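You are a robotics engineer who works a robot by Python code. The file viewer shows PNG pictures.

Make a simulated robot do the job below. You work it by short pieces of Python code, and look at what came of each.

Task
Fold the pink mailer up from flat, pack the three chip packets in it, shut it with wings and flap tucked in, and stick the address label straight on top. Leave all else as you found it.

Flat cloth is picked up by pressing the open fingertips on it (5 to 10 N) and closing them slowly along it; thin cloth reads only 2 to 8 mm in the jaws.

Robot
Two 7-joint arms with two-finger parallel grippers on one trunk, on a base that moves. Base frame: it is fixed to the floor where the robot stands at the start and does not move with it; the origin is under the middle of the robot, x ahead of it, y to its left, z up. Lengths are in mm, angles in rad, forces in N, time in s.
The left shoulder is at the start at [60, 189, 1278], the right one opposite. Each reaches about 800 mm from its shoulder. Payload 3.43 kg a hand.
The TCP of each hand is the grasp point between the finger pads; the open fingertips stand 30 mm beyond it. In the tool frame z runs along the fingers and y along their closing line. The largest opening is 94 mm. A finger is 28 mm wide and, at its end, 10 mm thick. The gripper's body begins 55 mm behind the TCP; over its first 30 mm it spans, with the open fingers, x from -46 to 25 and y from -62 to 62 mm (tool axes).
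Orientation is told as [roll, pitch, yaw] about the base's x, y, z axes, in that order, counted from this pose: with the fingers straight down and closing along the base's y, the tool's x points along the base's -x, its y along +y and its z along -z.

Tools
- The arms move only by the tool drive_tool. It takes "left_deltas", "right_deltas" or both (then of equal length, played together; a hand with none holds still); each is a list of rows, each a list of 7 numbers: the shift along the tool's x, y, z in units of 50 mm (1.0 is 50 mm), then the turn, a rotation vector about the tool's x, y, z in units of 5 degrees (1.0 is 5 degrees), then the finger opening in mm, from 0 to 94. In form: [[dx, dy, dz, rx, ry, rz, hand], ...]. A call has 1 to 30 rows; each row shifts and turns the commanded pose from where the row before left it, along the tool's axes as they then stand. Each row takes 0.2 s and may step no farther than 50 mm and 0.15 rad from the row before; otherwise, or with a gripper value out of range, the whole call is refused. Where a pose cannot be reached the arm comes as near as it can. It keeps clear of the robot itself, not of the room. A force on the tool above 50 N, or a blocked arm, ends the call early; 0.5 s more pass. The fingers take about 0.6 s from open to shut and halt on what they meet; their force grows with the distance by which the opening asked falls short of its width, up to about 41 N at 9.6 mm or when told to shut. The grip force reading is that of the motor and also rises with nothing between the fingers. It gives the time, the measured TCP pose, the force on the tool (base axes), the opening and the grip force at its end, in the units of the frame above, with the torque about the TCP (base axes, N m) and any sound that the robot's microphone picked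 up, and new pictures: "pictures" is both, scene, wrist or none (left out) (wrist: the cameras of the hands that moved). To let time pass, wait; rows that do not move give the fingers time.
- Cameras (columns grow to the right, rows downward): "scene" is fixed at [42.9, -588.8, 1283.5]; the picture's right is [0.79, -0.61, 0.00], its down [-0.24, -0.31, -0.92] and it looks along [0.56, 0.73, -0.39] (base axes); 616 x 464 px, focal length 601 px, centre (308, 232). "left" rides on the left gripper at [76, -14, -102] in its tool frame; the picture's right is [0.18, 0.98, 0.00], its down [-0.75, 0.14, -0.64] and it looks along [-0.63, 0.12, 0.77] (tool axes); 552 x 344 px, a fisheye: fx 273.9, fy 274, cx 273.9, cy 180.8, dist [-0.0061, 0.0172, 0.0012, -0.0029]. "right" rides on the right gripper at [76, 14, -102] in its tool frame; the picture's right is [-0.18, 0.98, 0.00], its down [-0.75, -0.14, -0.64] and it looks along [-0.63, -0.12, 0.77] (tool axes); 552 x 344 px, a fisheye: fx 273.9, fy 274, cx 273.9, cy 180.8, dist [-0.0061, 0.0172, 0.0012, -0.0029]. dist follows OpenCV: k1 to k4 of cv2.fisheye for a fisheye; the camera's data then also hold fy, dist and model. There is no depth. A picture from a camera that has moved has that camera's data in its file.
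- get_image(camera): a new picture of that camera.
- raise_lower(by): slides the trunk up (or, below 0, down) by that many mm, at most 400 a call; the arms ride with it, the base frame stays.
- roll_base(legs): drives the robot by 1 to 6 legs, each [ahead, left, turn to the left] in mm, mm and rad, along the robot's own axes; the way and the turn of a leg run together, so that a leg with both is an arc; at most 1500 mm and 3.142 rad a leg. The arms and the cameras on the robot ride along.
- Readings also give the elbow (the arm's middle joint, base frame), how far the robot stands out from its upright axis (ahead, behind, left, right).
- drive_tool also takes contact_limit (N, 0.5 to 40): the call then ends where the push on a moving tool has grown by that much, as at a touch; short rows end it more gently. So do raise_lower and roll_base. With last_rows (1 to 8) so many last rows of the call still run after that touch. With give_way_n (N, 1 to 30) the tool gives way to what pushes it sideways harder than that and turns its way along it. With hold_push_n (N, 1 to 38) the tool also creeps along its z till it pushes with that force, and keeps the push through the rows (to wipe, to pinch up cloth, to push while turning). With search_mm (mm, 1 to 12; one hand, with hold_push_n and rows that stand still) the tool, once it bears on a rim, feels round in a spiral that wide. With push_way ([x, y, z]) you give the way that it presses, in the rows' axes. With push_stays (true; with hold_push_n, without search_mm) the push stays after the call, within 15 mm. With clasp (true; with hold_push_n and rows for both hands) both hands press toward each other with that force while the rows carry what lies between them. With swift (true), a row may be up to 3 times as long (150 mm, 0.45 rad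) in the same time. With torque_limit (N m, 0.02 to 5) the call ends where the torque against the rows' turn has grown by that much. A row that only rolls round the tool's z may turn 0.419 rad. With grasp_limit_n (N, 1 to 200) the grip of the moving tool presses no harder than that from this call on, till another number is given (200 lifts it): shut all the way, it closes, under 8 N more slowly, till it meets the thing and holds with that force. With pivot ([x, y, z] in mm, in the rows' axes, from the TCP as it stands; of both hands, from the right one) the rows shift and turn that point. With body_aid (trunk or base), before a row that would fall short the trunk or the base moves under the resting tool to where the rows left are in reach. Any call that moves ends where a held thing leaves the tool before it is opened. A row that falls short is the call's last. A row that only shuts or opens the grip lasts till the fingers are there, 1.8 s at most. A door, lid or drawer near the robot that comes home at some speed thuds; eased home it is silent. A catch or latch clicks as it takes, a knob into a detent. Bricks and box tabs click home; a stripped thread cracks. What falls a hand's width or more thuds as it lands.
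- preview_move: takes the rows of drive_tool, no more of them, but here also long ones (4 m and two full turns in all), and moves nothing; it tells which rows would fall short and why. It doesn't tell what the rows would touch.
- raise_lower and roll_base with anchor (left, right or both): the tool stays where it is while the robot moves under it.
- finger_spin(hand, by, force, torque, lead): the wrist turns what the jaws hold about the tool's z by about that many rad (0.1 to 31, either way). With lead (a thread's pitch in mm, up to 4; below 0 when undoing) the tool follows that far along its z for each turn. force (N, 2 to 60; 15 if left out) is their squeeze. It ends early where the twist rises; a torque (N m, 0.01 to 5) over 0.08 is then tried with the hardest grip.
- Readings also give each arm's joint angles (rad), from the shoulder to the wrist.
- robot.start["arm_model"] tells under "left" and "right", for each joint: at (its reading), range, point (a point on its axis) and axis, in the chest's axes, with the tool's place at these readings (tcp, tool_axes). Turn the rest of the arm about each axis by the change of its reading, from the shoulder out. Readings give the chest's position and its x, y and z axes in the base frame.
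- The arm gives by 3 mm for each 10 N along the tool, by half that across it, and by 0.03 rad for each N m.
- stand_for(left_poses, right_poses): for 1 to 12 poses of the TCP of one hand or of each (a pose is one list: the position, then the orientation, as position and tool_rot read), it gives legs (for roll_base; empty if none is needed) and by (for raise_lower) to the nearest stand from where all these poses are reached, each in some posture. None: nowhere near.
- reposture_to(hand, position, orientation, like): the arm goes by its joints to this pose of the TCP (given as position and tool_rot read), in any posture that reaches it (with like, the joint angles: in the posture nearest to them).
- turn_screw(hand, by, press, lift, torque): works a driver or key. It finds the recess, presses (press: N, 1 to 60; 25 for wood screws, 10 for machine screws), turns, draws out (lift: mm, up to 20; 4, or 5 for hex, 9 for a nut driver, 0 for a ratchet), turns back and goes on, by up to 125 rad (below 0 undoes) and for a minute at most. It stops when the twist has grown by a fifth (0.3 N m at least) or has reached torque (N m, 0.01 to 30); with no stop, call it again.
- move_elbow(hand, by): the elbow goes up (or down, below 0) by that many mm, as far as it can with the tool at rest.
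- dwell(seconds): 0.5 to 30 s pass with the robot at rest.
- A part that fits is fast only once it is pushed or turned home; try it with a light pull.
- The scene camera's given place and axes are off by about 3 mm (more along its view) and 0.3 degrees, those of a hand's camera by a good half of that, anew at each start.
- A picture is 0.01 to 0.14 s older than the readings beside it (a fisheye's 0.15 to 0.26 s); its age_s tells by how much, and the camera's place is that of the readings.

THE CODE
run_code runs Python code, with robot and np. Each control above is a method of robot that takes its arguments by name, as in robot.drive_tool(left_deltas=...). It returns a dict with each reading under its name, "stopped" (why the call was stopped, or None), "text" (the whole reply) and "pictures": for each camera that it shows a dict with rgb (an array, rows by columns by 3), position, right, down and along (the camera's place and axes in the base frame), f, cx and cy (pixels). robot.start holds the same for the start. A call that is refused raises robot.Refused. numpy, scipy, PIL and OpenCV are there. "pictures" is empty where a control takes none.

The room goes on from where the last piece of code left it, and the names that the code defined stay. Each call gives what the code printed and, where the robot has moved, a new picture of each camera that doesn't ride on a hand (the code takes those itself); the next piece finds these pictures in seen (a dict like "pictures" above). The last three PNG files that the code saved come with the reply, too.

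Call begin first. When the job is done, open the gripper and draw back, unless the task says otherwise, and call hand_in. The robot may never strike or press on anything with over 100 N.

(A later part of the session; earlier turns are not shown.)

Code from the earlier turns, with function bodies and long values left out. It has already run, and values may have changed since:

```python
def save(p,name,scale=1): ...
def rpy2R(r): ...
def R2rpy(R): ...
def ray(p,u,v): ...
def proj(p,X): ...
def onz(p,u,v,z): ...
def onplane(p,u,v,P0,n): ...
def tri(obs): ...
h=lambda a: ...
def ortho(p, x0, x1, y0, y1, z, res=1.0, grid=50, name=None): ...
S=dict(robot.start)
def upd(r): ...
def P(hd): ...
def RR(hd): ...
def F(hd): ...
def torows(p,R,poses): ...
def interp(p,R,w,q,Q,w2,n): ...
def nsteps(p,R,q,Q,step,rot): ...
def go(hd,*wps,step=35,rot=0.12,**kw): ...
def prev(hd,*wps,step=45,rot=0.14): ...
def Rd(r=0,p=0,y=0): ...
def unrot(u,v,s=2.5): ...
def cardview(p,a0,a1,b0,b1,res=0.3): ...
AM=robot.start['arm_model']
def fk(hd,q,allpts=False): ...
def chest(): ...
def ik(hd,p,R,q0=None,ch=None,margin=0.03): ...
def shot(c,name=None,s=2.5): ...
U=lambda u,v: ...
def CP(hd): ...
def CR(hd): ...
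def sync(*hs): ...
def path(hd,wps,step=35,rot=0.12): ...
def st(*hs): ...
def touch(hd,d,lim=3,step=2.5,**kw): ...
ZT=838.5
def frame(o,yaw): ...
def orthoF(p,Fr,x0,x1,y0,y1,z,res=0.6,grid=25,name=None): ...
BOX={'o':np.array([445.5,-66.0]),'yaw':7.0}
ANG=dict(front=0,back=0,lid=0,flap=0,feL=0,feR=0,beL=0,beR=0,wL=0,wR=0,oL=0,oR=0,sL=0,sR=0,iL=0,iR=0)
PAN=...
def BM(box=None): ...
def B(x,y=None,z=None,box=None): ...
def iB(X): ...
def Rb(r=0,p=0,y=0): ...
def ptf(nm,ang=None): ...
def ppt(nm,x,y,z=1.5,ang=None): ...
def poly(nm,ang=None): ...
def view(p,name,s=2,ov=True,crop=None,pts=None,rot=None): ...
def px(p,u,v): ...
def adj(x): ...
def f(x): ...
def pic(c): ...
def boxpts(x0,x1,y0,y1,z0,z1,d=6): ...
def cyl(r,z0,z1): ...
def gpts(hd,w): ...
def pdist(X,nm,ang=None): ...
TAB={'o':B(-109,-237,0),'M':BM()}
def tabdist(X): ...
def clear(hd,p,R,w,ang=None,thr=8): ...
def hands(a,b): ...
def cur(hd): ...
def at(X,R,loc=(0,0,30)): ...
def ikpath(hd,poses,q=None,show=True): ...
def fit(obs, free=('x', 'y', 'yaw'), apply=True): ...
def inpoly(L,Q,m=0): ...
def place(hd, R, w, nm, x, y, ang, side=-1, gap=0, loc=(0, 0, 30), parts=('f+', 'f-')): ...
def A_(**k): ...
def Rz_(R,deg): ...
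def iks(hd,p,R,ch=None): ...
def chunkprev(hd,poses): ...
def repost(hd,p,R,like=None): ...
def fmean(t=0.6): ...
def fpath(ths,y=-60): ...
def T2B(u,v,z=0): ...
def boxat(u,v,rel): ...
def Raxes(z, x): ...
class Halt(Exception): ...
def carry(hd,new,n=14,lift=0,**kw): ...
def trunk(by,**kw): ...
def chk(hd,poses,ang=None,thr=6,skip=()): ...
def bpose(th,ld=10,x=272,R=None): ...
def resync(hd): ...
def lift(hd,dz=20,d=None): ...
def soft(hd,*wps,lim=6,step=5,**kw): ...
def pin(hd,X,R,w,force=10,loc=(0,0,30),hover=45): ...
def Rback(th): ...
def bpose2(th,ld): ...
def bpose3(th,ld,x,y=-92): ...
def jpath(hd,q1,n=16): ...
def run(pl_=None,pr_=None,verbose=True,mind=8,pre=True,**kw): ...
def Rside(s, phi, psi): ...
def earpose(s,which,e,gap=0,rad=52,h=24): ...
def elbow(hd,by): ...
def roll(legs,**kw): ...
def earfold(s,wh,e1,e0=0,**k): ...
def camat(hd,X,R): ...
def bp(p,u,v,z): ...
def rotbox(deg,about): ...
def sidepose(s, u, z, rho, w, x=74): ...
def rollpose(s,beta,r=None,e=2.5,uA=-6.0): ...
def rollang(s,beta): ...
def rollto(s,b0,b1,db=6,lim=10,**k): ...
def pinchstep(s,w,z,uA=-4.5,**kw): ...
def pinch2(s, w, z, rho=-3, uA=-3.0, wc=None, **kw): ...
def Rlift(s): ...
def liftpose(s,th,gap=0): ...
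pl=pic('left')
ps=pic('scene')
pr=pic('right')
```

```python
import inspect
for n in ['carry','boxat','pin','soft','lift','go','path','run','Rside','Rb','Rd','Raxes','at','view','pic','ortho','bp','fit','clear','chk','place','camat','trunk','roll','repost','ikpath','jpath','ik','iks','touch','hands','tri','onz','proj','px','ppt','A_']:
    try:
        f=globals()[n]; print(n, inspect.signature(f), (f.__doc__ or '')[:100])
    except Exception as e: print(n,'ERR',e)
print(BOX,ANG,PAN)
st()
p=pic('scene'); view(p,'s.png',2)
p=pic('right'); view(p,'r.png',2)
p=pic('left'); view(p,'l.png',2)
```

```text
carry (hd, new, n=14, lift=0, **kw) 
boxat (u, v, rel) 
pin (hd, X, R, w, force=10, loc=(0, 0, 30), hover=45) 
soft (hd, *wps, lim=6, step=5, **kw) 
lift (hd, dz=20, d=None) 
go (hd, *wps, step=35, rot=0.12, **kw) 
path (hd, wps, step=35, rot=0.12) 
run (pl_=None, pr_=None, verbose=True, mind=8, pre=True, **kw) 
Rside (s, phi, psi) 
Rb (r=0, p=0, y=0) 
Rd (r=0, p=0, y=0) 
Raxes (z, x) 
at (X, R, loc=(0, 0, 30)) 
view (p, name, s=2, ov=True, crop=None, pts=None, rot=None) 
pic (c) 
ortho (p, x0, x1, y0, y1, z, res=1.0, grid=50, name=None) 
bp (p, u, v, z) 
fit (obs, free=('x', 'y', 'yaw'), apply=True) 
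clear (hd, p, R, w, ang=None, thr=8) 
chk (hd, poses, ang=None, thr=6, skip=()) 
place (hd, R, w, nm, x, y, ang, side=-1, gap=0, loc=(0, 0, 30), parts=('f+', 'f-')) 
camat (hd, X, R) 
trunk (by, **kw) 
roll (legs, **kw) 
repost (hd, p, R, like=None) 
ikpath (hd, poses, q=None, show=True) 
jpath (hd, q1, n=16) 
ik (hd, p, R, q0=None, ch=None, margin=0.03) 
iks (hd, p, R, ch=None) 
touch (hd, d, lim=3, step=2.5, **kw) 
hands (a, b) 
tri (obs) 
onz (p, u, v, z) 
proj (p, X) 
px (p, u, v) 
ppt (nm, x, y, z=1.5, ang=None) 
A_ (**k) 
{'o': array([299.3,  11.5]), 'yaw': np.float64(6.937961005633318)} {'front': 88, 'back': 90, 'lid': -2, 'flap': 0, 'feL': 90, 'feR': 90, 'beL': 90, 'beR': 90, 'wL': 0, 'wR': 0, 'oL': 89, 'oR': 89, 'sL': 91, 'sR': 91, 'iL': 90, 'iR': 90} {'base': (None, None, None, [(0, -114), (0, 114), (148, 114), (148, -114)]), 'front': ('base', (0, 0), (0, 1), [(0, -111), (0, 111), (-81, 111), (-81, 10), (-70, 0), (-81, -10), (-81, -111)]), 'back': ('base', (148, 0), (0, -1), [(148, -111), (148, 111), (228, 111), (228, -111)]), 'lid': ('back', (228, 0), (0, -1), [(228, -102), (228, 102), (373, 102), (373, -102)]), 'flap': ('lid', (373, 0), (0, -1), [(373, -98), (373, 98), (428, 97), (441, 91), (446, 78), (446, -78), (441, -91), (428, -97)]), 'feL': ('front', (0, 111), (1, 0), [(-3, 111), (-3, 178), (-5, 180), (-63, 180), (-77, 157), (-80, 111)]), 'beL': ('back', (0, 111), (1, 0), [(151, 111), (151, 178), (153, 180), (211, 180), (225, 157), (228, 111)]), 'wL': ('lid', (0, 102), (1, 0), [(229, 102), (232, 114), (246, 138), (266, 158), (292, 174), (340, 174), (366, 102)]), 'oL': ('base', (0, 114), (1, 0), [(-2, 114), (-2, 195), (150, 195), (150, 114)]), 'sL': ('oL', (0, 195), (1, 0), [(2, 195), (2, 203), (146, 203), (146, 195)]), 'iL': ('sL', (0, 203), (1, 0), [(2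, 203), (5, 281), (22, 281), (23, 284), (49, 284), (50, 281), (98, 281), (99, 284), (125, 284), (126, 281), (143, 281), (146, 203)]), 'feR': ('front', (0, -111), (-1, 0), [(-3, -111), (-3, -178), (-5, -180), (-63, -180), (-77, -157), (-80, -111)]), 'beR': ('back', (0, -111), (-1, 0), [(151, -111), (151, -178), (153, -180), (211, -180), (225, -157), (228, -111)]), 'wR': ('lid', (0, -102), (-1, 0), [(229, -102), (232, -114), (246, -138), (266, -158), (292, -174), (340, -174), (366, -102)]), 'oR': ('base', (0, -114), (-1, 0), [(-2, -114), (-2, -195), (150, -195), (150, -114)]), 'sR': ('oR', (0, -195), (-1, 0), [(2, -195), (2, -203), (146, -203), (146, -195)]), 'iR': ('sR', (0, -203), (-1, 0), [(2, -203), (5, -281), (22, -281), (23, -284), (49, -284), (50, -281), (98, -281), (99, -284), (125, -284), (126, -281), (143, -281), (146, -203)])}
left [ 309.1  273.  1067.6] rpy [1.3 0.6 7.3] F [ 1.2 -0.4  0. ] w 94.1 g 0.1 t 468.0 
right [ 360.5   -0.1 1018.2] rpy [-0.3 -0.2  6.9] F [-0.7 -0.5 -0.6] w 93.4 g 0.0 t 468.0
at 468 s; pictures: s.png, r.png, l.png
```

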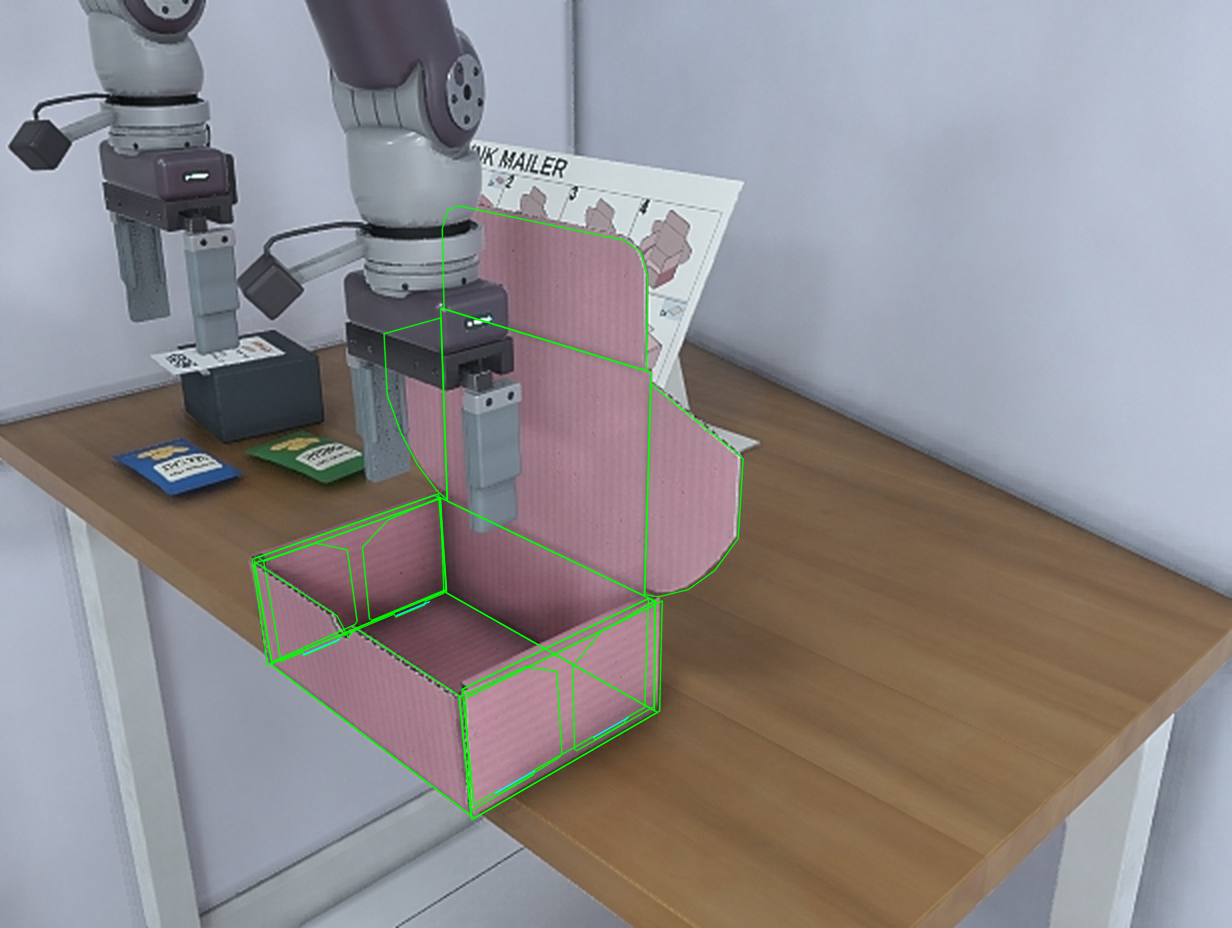

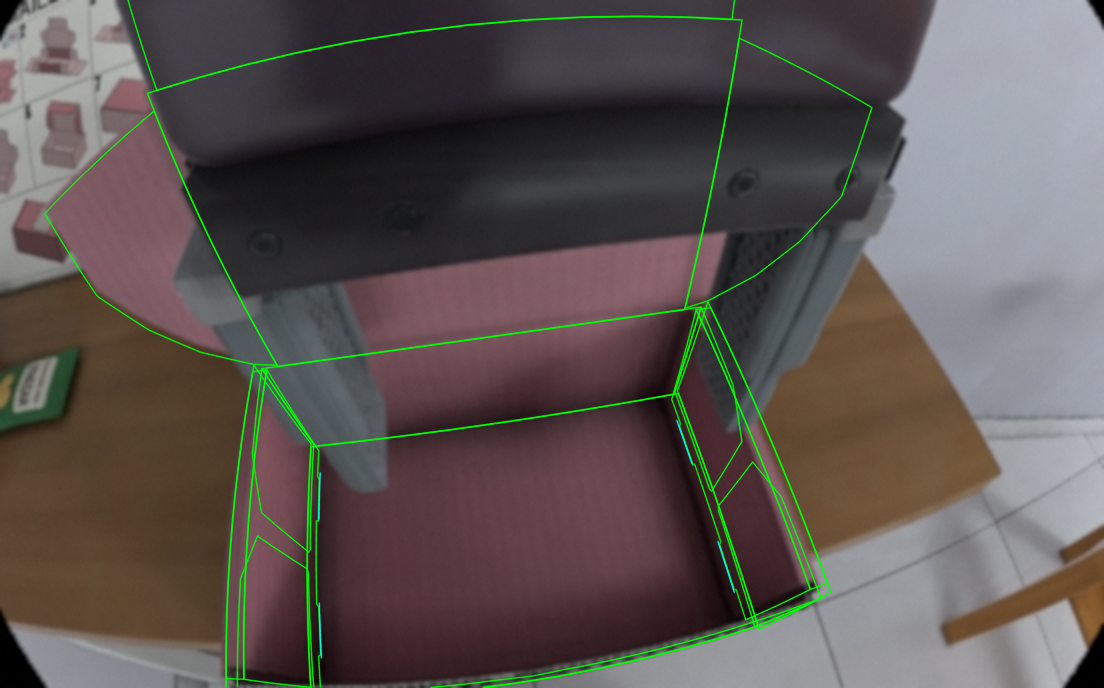

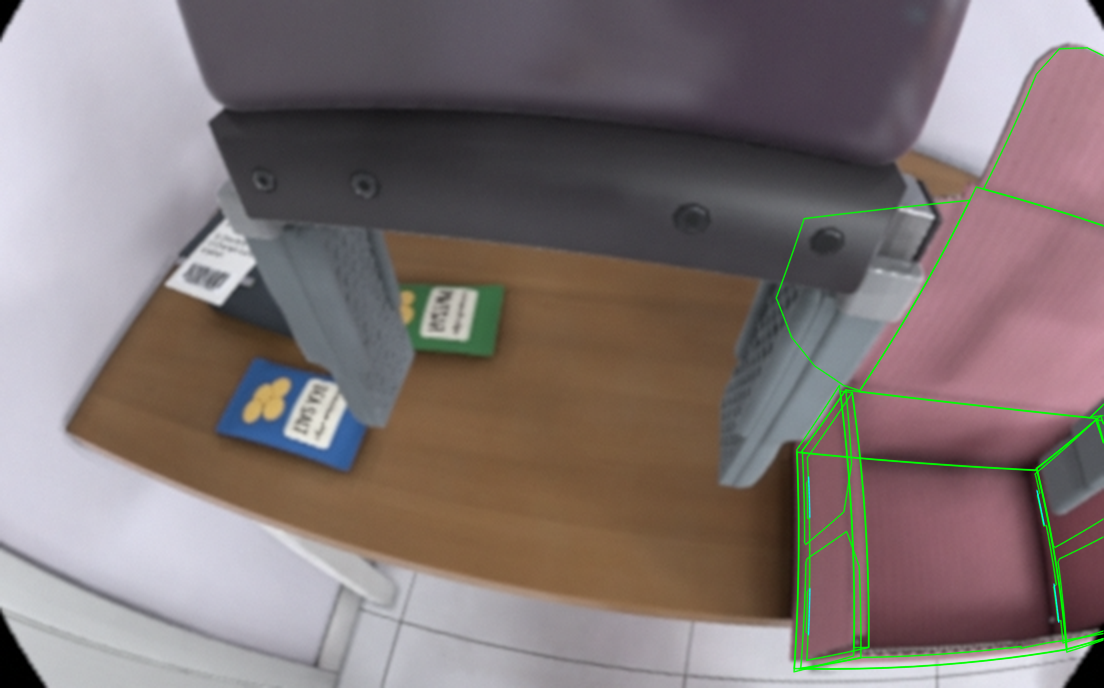

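```python
import dis
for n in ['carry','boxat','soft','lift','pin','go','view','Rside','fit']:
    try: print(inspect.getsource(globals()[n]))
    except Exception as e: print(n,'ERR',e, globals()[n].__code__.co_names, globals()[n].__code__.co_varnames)
print(boxat(130,290,0), TAB)
print(T2B(0,0),T2B(100,0),T2B(0,100))
print(P,CP)
```

```text
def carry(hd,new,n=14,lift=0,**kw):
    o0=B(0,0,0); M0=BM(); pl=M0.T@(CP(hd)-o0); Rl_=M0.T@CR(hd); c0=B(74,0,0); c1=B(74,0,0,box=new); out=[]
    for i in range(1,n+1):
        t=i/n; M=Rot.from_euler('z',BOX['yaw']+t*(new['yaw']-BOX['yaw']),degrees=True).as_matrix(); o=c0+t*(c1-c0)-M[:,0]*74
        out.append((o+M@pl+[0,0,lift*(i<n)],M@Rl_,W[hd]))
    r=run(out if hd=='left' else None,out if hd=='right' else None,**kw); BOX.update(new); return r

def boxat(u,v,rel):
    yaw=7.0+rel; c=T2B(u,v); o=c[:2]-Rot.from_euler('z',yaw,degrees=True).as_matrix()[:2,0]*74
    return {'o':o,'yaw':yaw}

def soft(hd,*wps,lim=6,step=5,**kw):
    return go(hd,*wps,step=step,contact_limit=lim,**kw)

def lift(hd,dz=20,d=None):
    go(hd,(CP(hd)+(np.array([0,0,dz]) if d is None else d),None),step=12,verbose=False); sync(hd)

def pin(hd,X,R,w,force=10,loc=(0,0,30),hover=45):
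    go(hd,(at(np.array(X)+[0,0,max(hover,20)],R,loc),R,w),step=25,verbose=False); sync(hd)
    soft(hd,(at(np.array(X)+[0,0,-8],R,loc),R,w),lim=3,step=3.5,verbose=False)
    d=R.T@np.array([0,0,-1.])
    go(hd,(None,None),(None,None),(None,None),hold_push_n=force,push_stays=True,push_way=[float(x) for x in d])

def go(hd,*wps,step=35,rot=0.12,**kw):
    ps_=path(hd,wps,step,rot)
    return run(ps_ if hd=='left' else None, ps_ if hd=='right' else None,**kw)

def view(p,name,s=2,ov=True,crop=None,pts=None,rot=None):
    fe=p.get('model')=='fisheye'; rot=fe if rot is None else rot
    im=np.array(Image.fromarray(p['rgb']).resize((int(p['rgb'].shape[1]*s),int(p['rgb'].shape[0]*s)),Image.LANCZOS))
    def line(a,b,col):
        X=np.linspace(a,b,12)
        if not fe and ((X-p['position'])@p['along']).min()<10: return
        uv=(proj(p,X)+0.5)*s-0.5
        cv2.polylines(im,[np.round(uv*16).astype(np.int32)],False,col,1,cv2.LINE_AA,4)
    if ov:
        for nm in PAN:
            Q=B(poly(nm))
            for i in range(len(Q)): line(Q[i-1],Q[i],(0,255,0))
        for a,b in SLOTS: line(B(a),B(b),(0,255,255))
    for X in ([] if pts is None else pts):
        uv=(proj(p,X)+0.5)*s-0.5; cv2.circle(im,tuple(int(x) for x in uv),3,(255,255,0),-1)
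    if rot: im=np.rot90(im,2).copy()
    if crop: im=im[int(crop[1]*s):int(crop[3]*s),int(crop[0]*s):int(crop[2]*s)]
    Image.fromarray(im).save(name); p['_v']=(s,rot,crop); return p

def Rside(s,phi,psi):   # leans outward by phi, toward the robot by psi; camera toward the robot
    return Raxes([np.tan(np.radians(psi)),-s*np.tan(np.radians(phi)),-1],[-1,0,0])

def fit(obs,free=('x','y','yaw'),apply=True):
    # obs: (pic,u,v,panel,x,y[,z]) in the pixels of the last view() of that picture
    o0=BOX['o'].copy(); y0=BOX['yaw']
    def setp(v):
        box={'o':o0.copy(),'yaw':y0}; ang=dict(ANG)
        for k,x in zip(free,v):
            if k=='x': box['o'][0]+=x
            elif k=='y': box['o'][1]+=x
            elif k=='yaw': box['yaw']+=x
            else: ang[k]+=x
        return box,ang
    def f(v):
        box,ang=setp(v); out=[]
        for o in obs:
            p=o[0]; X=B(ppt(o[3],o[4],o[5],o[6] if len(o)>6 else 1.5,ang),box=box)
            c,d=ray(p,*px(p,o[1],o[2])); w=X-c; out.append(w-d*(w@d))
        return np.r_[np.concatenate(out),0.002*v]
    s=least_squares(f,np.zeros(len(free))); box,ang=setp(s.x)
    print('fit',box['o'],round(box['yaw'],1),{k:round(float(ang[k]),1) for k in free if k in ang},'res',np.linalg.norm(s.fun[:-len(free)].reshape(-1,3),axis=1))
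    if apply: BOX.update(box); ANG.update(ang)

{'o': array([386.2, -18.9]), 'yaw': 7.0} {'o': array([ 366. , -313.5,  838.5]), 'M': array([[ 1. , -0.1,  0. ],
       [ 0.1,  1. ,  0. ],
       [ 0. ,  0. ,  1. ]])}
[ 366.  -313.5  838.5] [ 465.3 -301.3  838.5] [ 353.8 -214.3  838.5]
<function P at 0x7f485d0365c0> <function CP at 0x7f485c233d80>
at 468 s; pictures: none, as the robot has not moved
```

```python
for yw in (90,-90):
    R=Rb(0,0,yw); 
    print(yw); ikpath('right',path('right',[(B(3,-50,150),R,40),(B(3,-50,68),R,40)]))
    chk('right',path('right',[(B(20,-20,190),None,40),(B(3,-50,150),R,40),(B(3,-50,68),R,40)]))
print(S['right_joint angles'])
```

```text
90
right worst 0.0 last q [-0.44, 0.87, 0.43, 1.72, -0.0, 0.12, -1.25]
right rows 19 near: []
-90
right worst 0.0 last q [-0.44, 0.87, 0.43, 1.71, -0.0, 0.12, 1.9]
right rows 19 near: []
[-0.473, 0.71, 0.26, 1.679, -0.012, 0.489, 0.363]
at 468 s; pictures: none, as the robot has not moved
```

```python
R=Rb(0,0,90)
go('right',(B(20,-20,190),None,40),(B(3,-50,150),R,40))
soft('right',(B(3,-50,72),R,40),lim=5,step=8)
p=pic('right'); view(p,'r.png',2)
```

```text
right [306.8 -38.7 987.3] rpy [ 0.2  0.1 96.9] F [-0.4  0.  -0.6] w 39.9 g 0.0 t 471.6 
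right [308.8 -38.5 910. ] rpy [ 0.1  0.2 96.8] F [-0.5  0.1  0.3] w 39.9 g 0.0 t 475.2
at 475 s; pictures: scene, r.png
```

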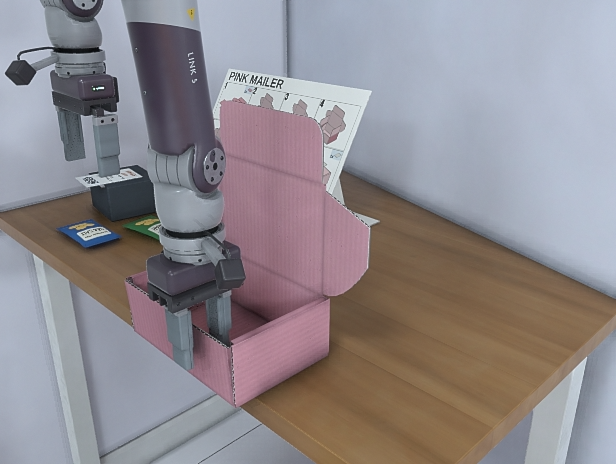

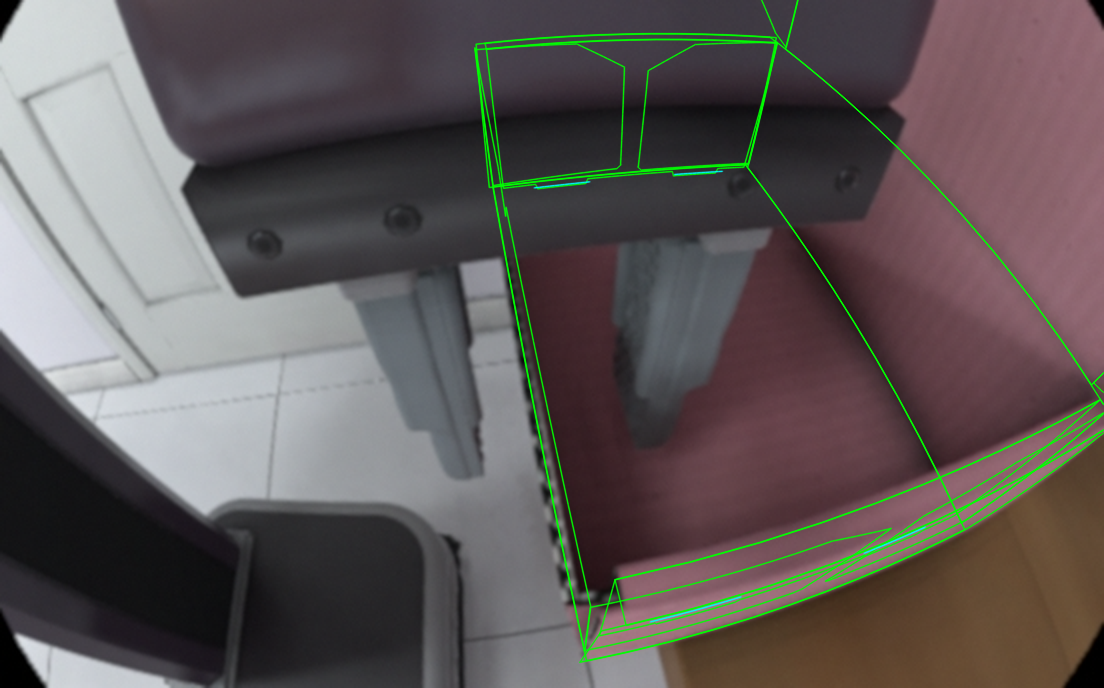

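```python
go('right',(B(1,-50,72),None,None),verbose=False)
go('right',(None,None,0),(None,None,0),grasp_limit_n=25)
carry('right',boxat(130,290,0),n=14)
p=pic('scene'); view(p,'s.png',2)
```

```text
right [305.7 -38.1 909.2] rpy [-0.3 -0.2 96.8] F [1.3 0.3 1.8] w 7.2 g 33.5 t 477.6 
right [392.2 -67.7 910.6] rpy [-0.1  0.2 97. ] F [-0.9  0.1  3.2] w 7.2 g 32.8 t 480.7
at 481 s; pictures: scene, s.png
```

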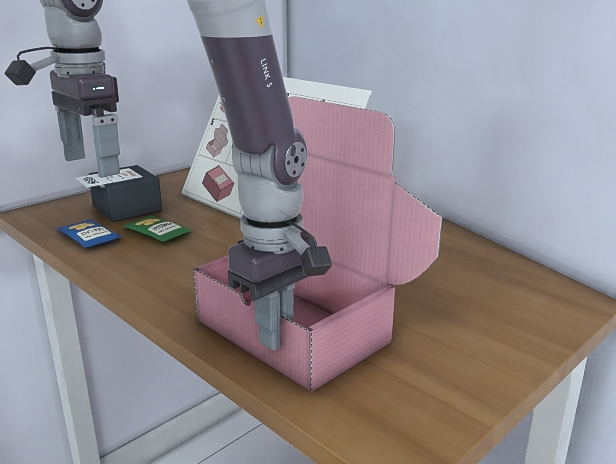

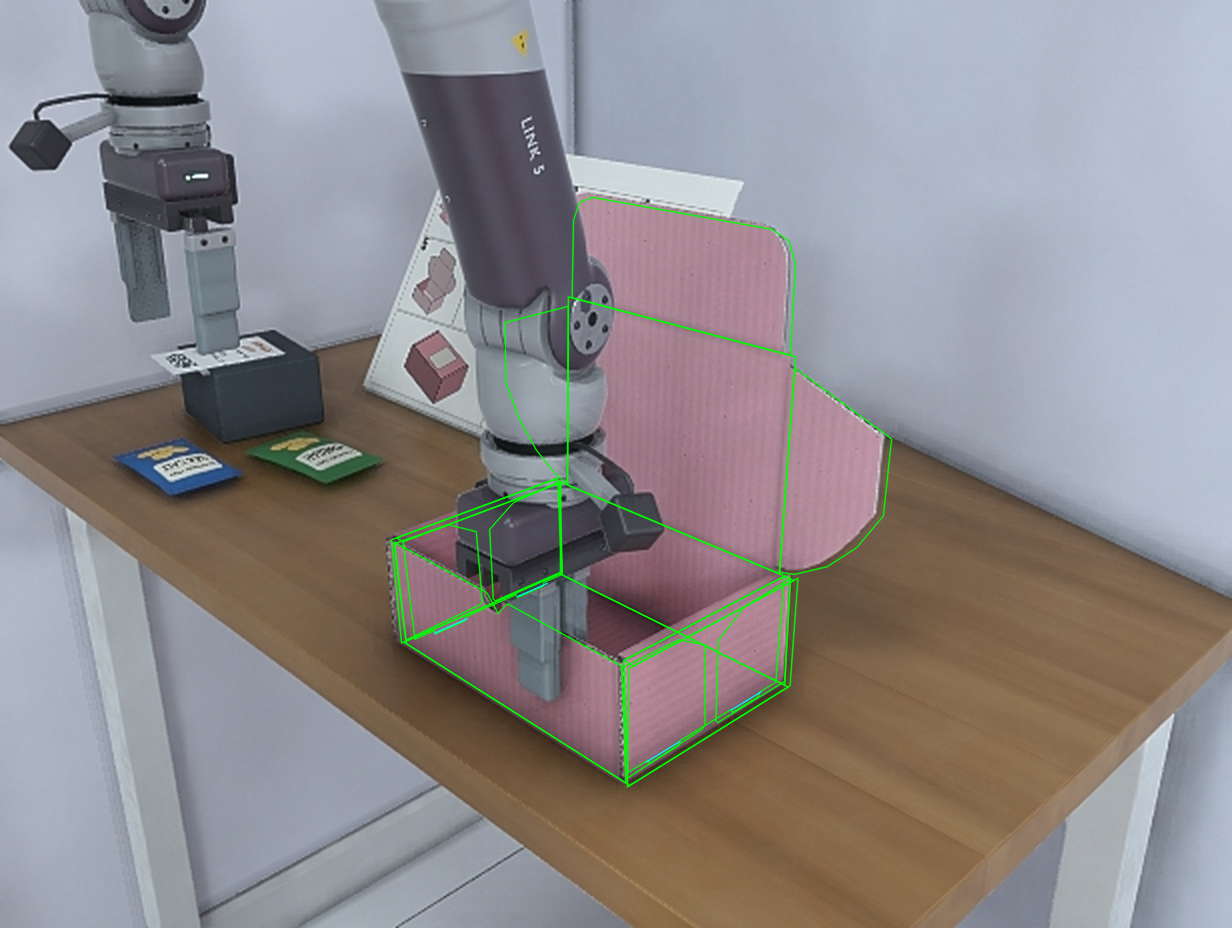

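```python
go('right',(None,None,40),(None,None,40),grasp_limit_n=200,verbose=False)
go('right',(B(1,-50,160),None,None),(np.array([250,-200,1080]),Rd(0,0,20),94))
go('left',(np.array([400,440,1040]),Rd(0,0,7),94))
pL1=pic('left'); view(pL1,'l.png',2,ov=False)
ps=pic('scene'); view(ps,'s.png',2)
ortho(pL1,250,600,320,700,ZT+10,0.4,50,'o.png');
```

```text
right [ 249.4 -200.5 1081. ] rpy [ 0.1 -0.2 20.1] F [0.5 0.4 0.4] w 94.0 g 0.1 t 485.3 
left [ 398.8  441.8 1041.6] rpy [-0.1 -0.3  7.2] F [ 0.5 -0.6  1. ] w 94.1 g 0.0 t 487.1
at 487 s; pictures: scene, l.png, s.png, o.png
```

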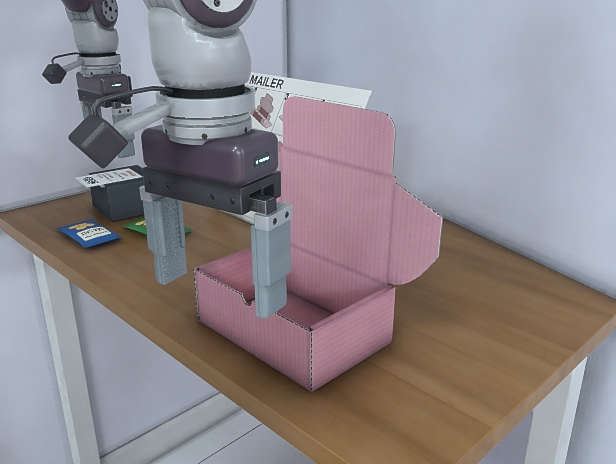

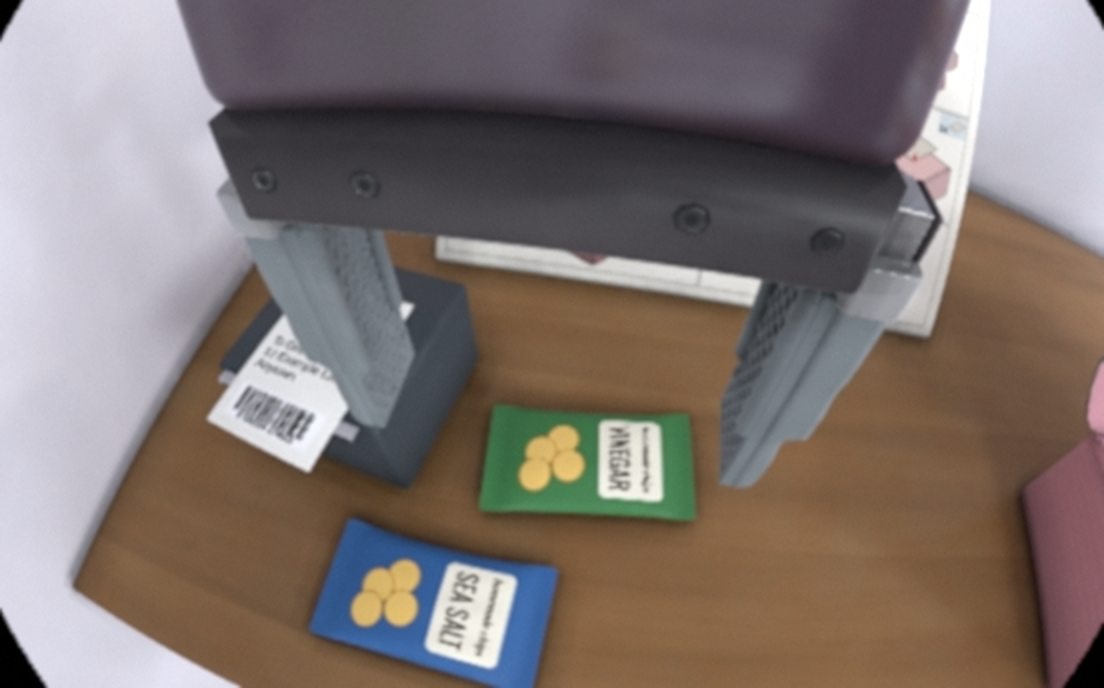

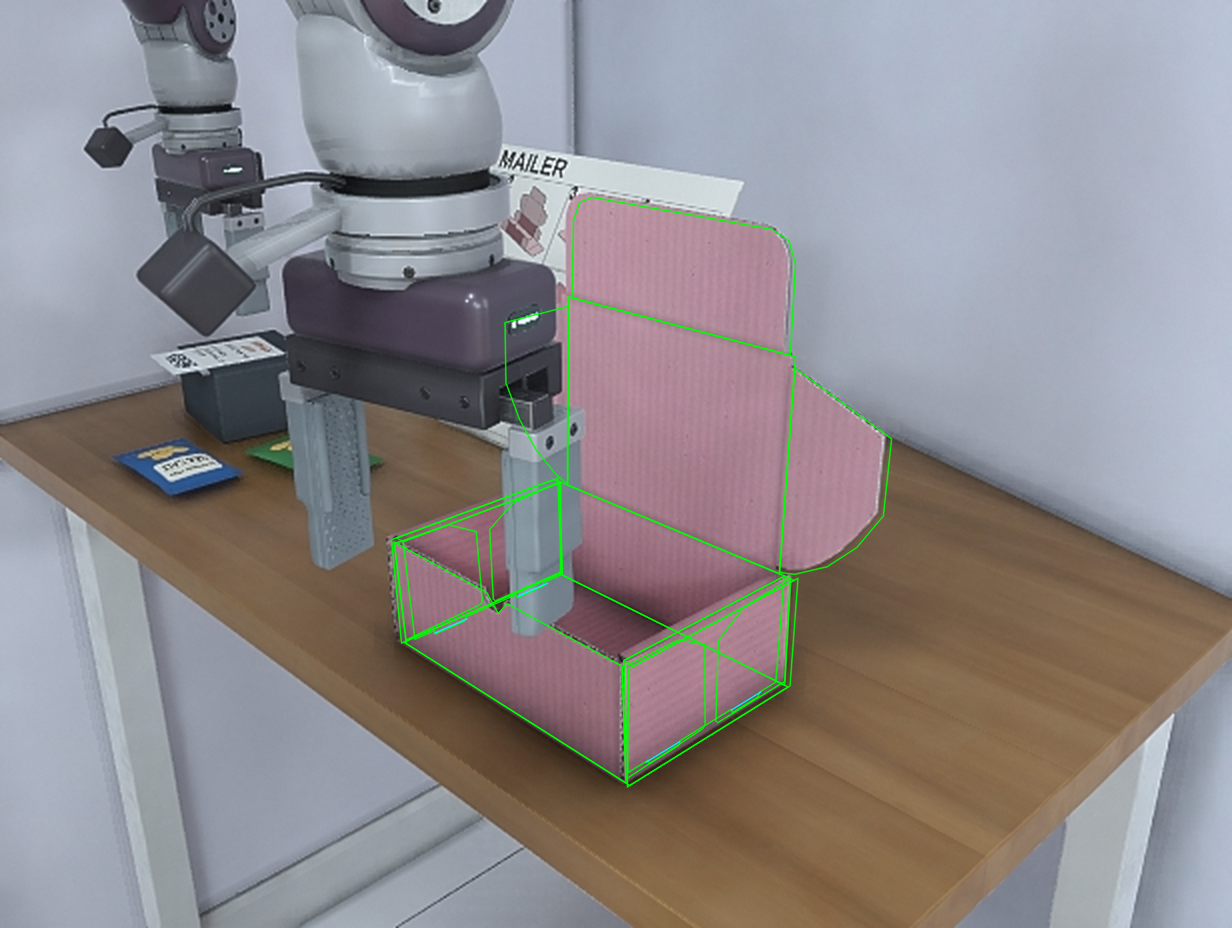

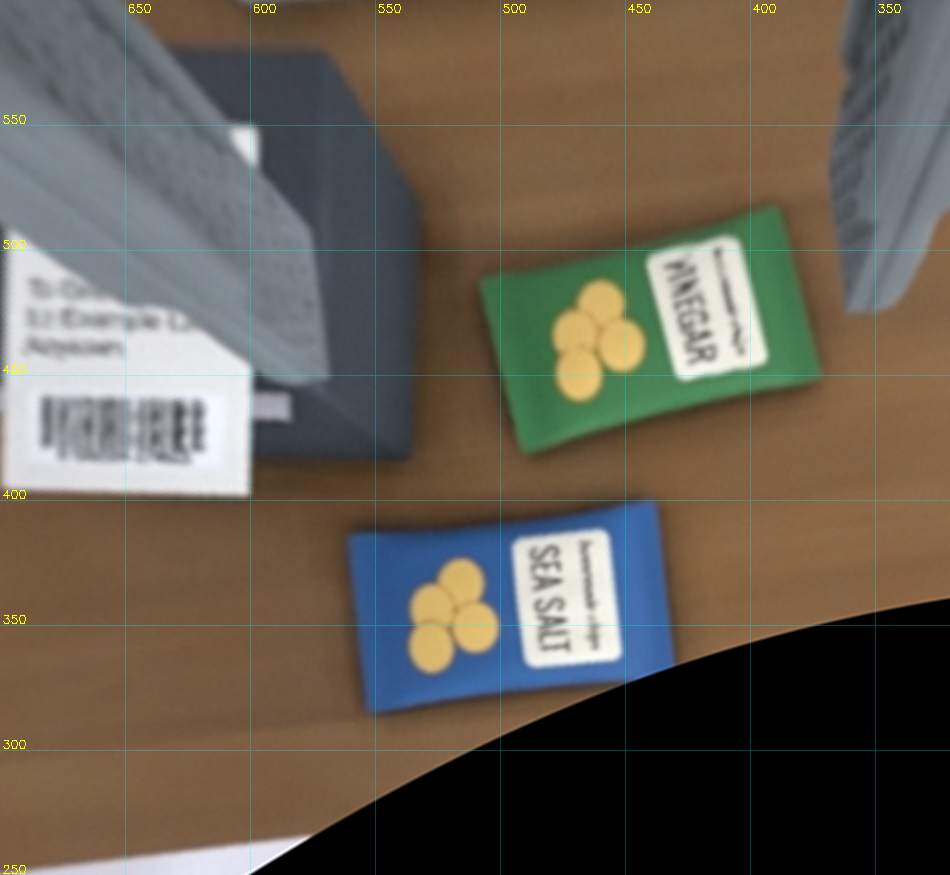

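```python
def T2(a,b): 
    X,r=tri([(o[0],*px(o[0],o[1],o[2])) for o in (a,b)]); print(X,r); return X
for a,b in [((311,631),(113,459)),((351,519),(183,439)),((559,568),(242,477)),((480,511),(246,452)),((695,521),(327,484)),((691,414),(383,461))]:
    T2((pL1,*a),(ps,*b))
view(ps,'s.png',5,ov=False,crop=(40,150,210,260))
ps2=dict(ps); view(ps2,'s2.png',4,ov=True,crop=(180,230,410,400))
```

```text
[310.5 553.1 848.3] [5.3, 5.3]
[380.  559.  851.7] [5.1, 5.1]
[394.3 438.8 848.3] [6.0, 6.0]
[414.9 489.9 850.8] [2.6, 2.6]
[444.8 372.2 849.5] [2.5, 2.5]
[510.9 388.2 852. ] [4.5, 4.5]
at 487 s; pictures: s.png, s2.png
```

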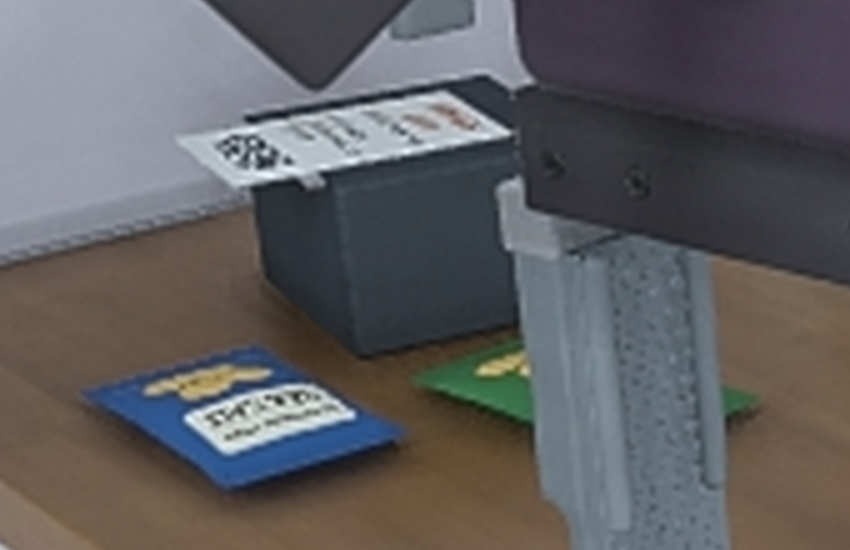

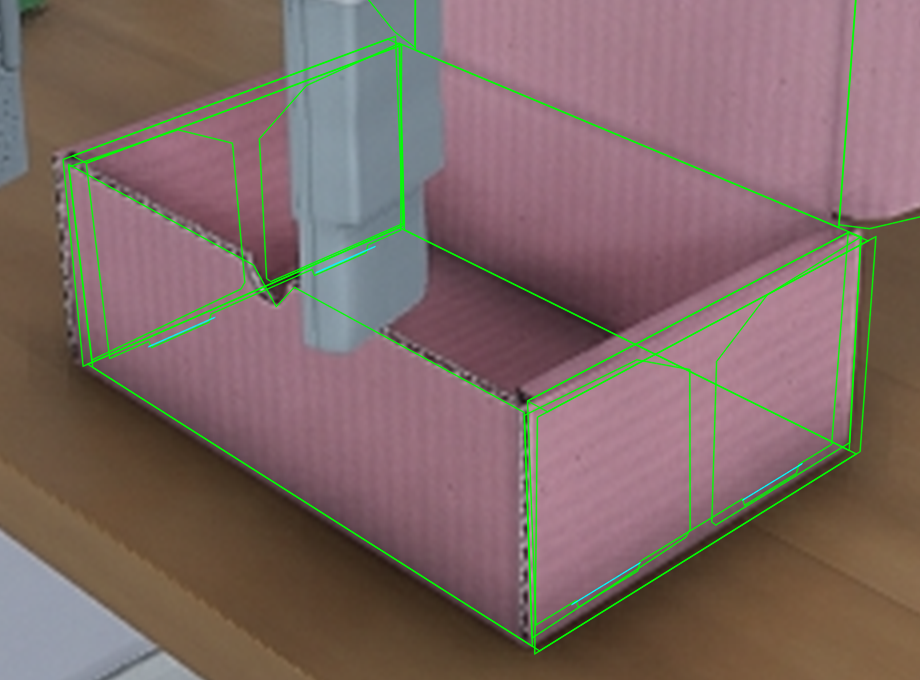

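```python
fit([(ps2,527,645,'base',0,-114,0),(ps2,76,358,'base',0,114,0),(ps2,850,447,'base',148,-114,0),(ps2,523,403,'front',-81,-111,0),(ps2,57,157,'front',-81,111,0)])
go('right',(np.array([200,-280,1090]),Rd(0,0,0),94),verbose=False)
go('left',(np.array([330,400,1060]),None,94),verbose=False)
roll([[90,0,0]])
for yw in (103.4,-76.6):
    R=Rd(0,0,yw); ikpath('left',path('left',[(np.array([468,440,960]),R,94),(np.array([468,440,872]),R,94)]))
print(AM['left']['range'])
```

```text
fit [387.4 -13.5] 7.6 {} res [2.1 2.1 1.5 2.4 1. ]
[20.3, 2.2, 0.003] [22.1, 0.8, 1269.9] None
left [ 417.5  402.9 1059.5] rpy [-0.1 -0.3  7.2] F [ 0.   0.2 -0.2] w 94.1 g 0.1 t 491.8 
right [ 289.6 -280.2 1090.2] rpy [0.2 0.2 0.1] F [-0.1 -0.2 -0.8] w 94.0 g 0.0 t 491.8 
left worst 0.0 last q [0.58, 1.34, 0.01, 1.36, 0.0, 0.43, 1.23]
left worst 0.0 last q [0.58, 1.34, 0.01, 1.36, 0.0, 0.43, -1.91]
[[-2.25147, 2.25147], [-0.31416, 2.70526], [-0.45379, 1.65806], [0.03491, 2.56563], [-2.86234, 2.86234], [-2.00713, 0.95993], [-3.00197, 3.00197]]
at 492 s; pictures: scene
```

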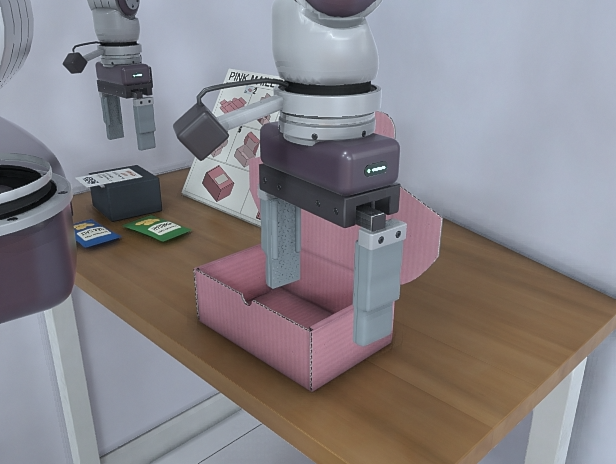

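```python
R=Rd(0,0,103.4)
go('left',(np.array([460,430,1030]),R,94),(np.array([468,440,950]),R,94))
p=pic('left'); view(p,'l.png',2,ov=False)
ortho(p,380,560,340,540,ZT+11,0.25,20,'o.png');
```

```text
left [468.7 439.5 951.2] rpy [  0.1   0.1 103.4] F [ 0.1  0.2 -0.6] w 94.1 g 0.1 t 496.3
at 496 s; pictures: scene, l.png, o.png
```

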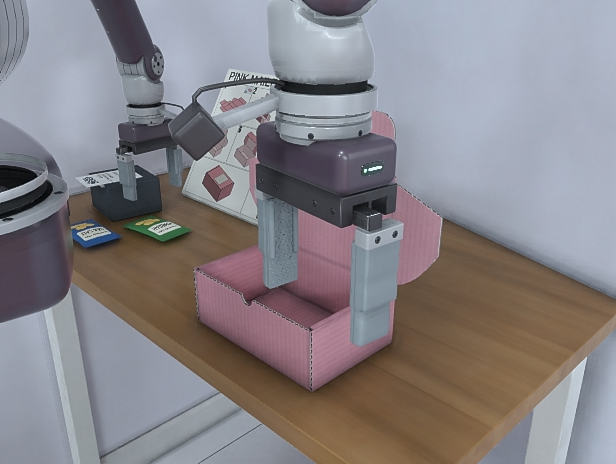

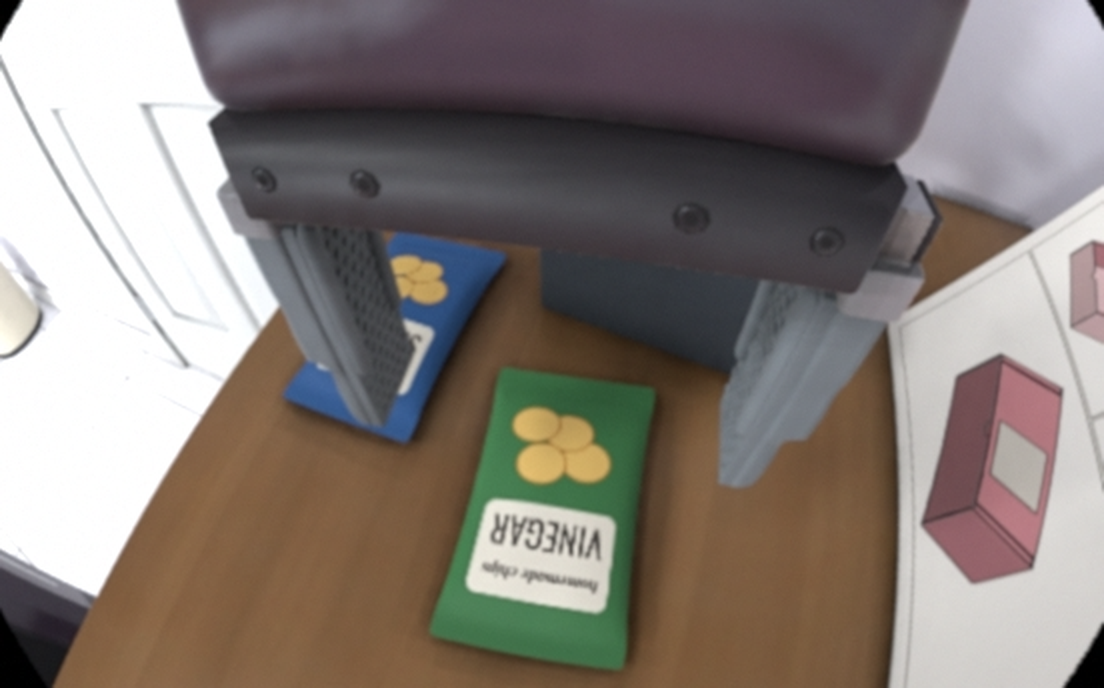

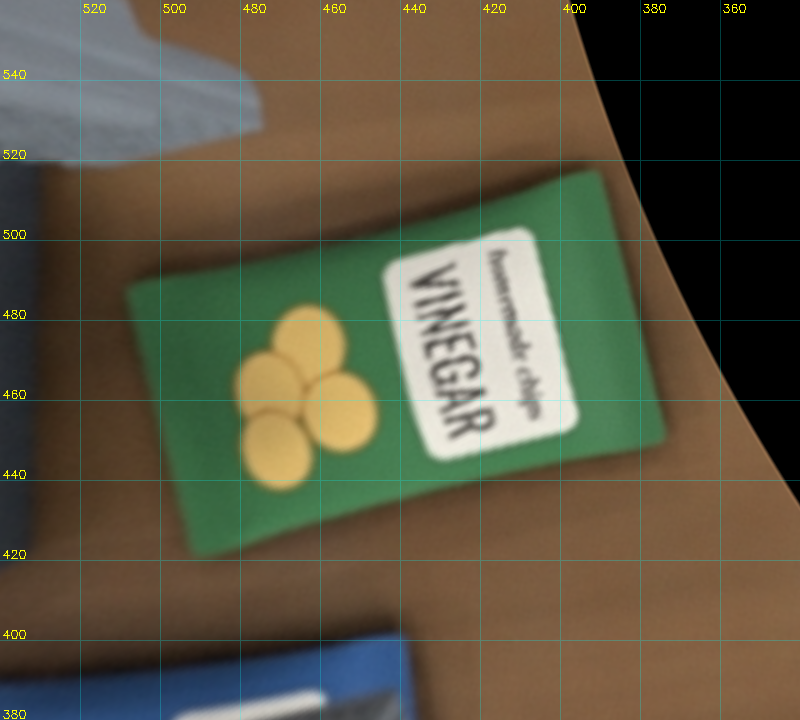

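```python
go('left',(np.array([469,441,900]),R,86),verbose=False)
try: soft('left',(np.array([469,441,866]),R,86),lim=3,step=3)
except Halt as e: print(e)
print(P('left'),CP('left'))
```

```text
left [469.3 440.2 870.1] rpy [  0.1   0.1 103.4] F [0.9 0.1 1.3] w 86.3 g 0.0 t 500.2 STOP:stopped in row 12 (left hand): the force on the tool changed by as much as was asked; the 
[469.3 440.2 870.1] [469.3 440.2 870.1]
at 500 s; pictures: scene
```

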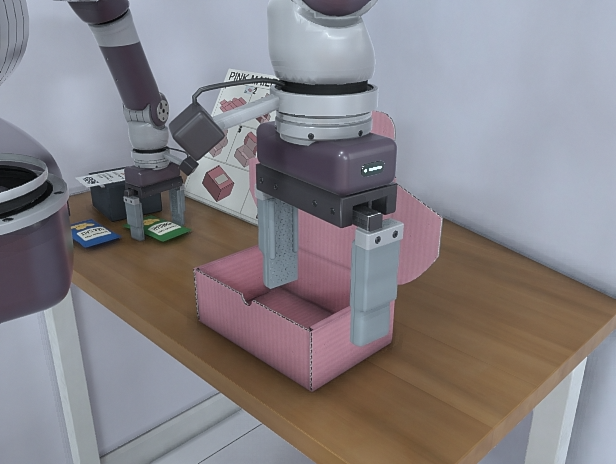

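```python
lift('left',2.5)
go('left',(None,None,70),(None,None,40),(None,None,0),(None,None,0),grasp_limit_n=5)
p=pic('left'); view(p,'l0.png',2,ov=False)
go('left',(CP('left')+[0,0,40],None),step=10)
p=pic('left'); view(p,'l.png',2,ov=False)
view(pic('scene'),'s.png',5,ov=False,crop=(60,150,230,260));
```

```text
left [470.1 439.5 871.5] rpy [  0.2  -0.1 103.4] F [0.4 0.  0. ] w 71.0 g 3.6 t 502.4 
left [468.8 441.9 914.4] rpy [  0.1  -0.1 103.4] F [-0.4  0.1 -0.3] w 71.0 g 4.1 t 503.7
at 504 s; pictures: scene, l0.png, l.png, s.png
```

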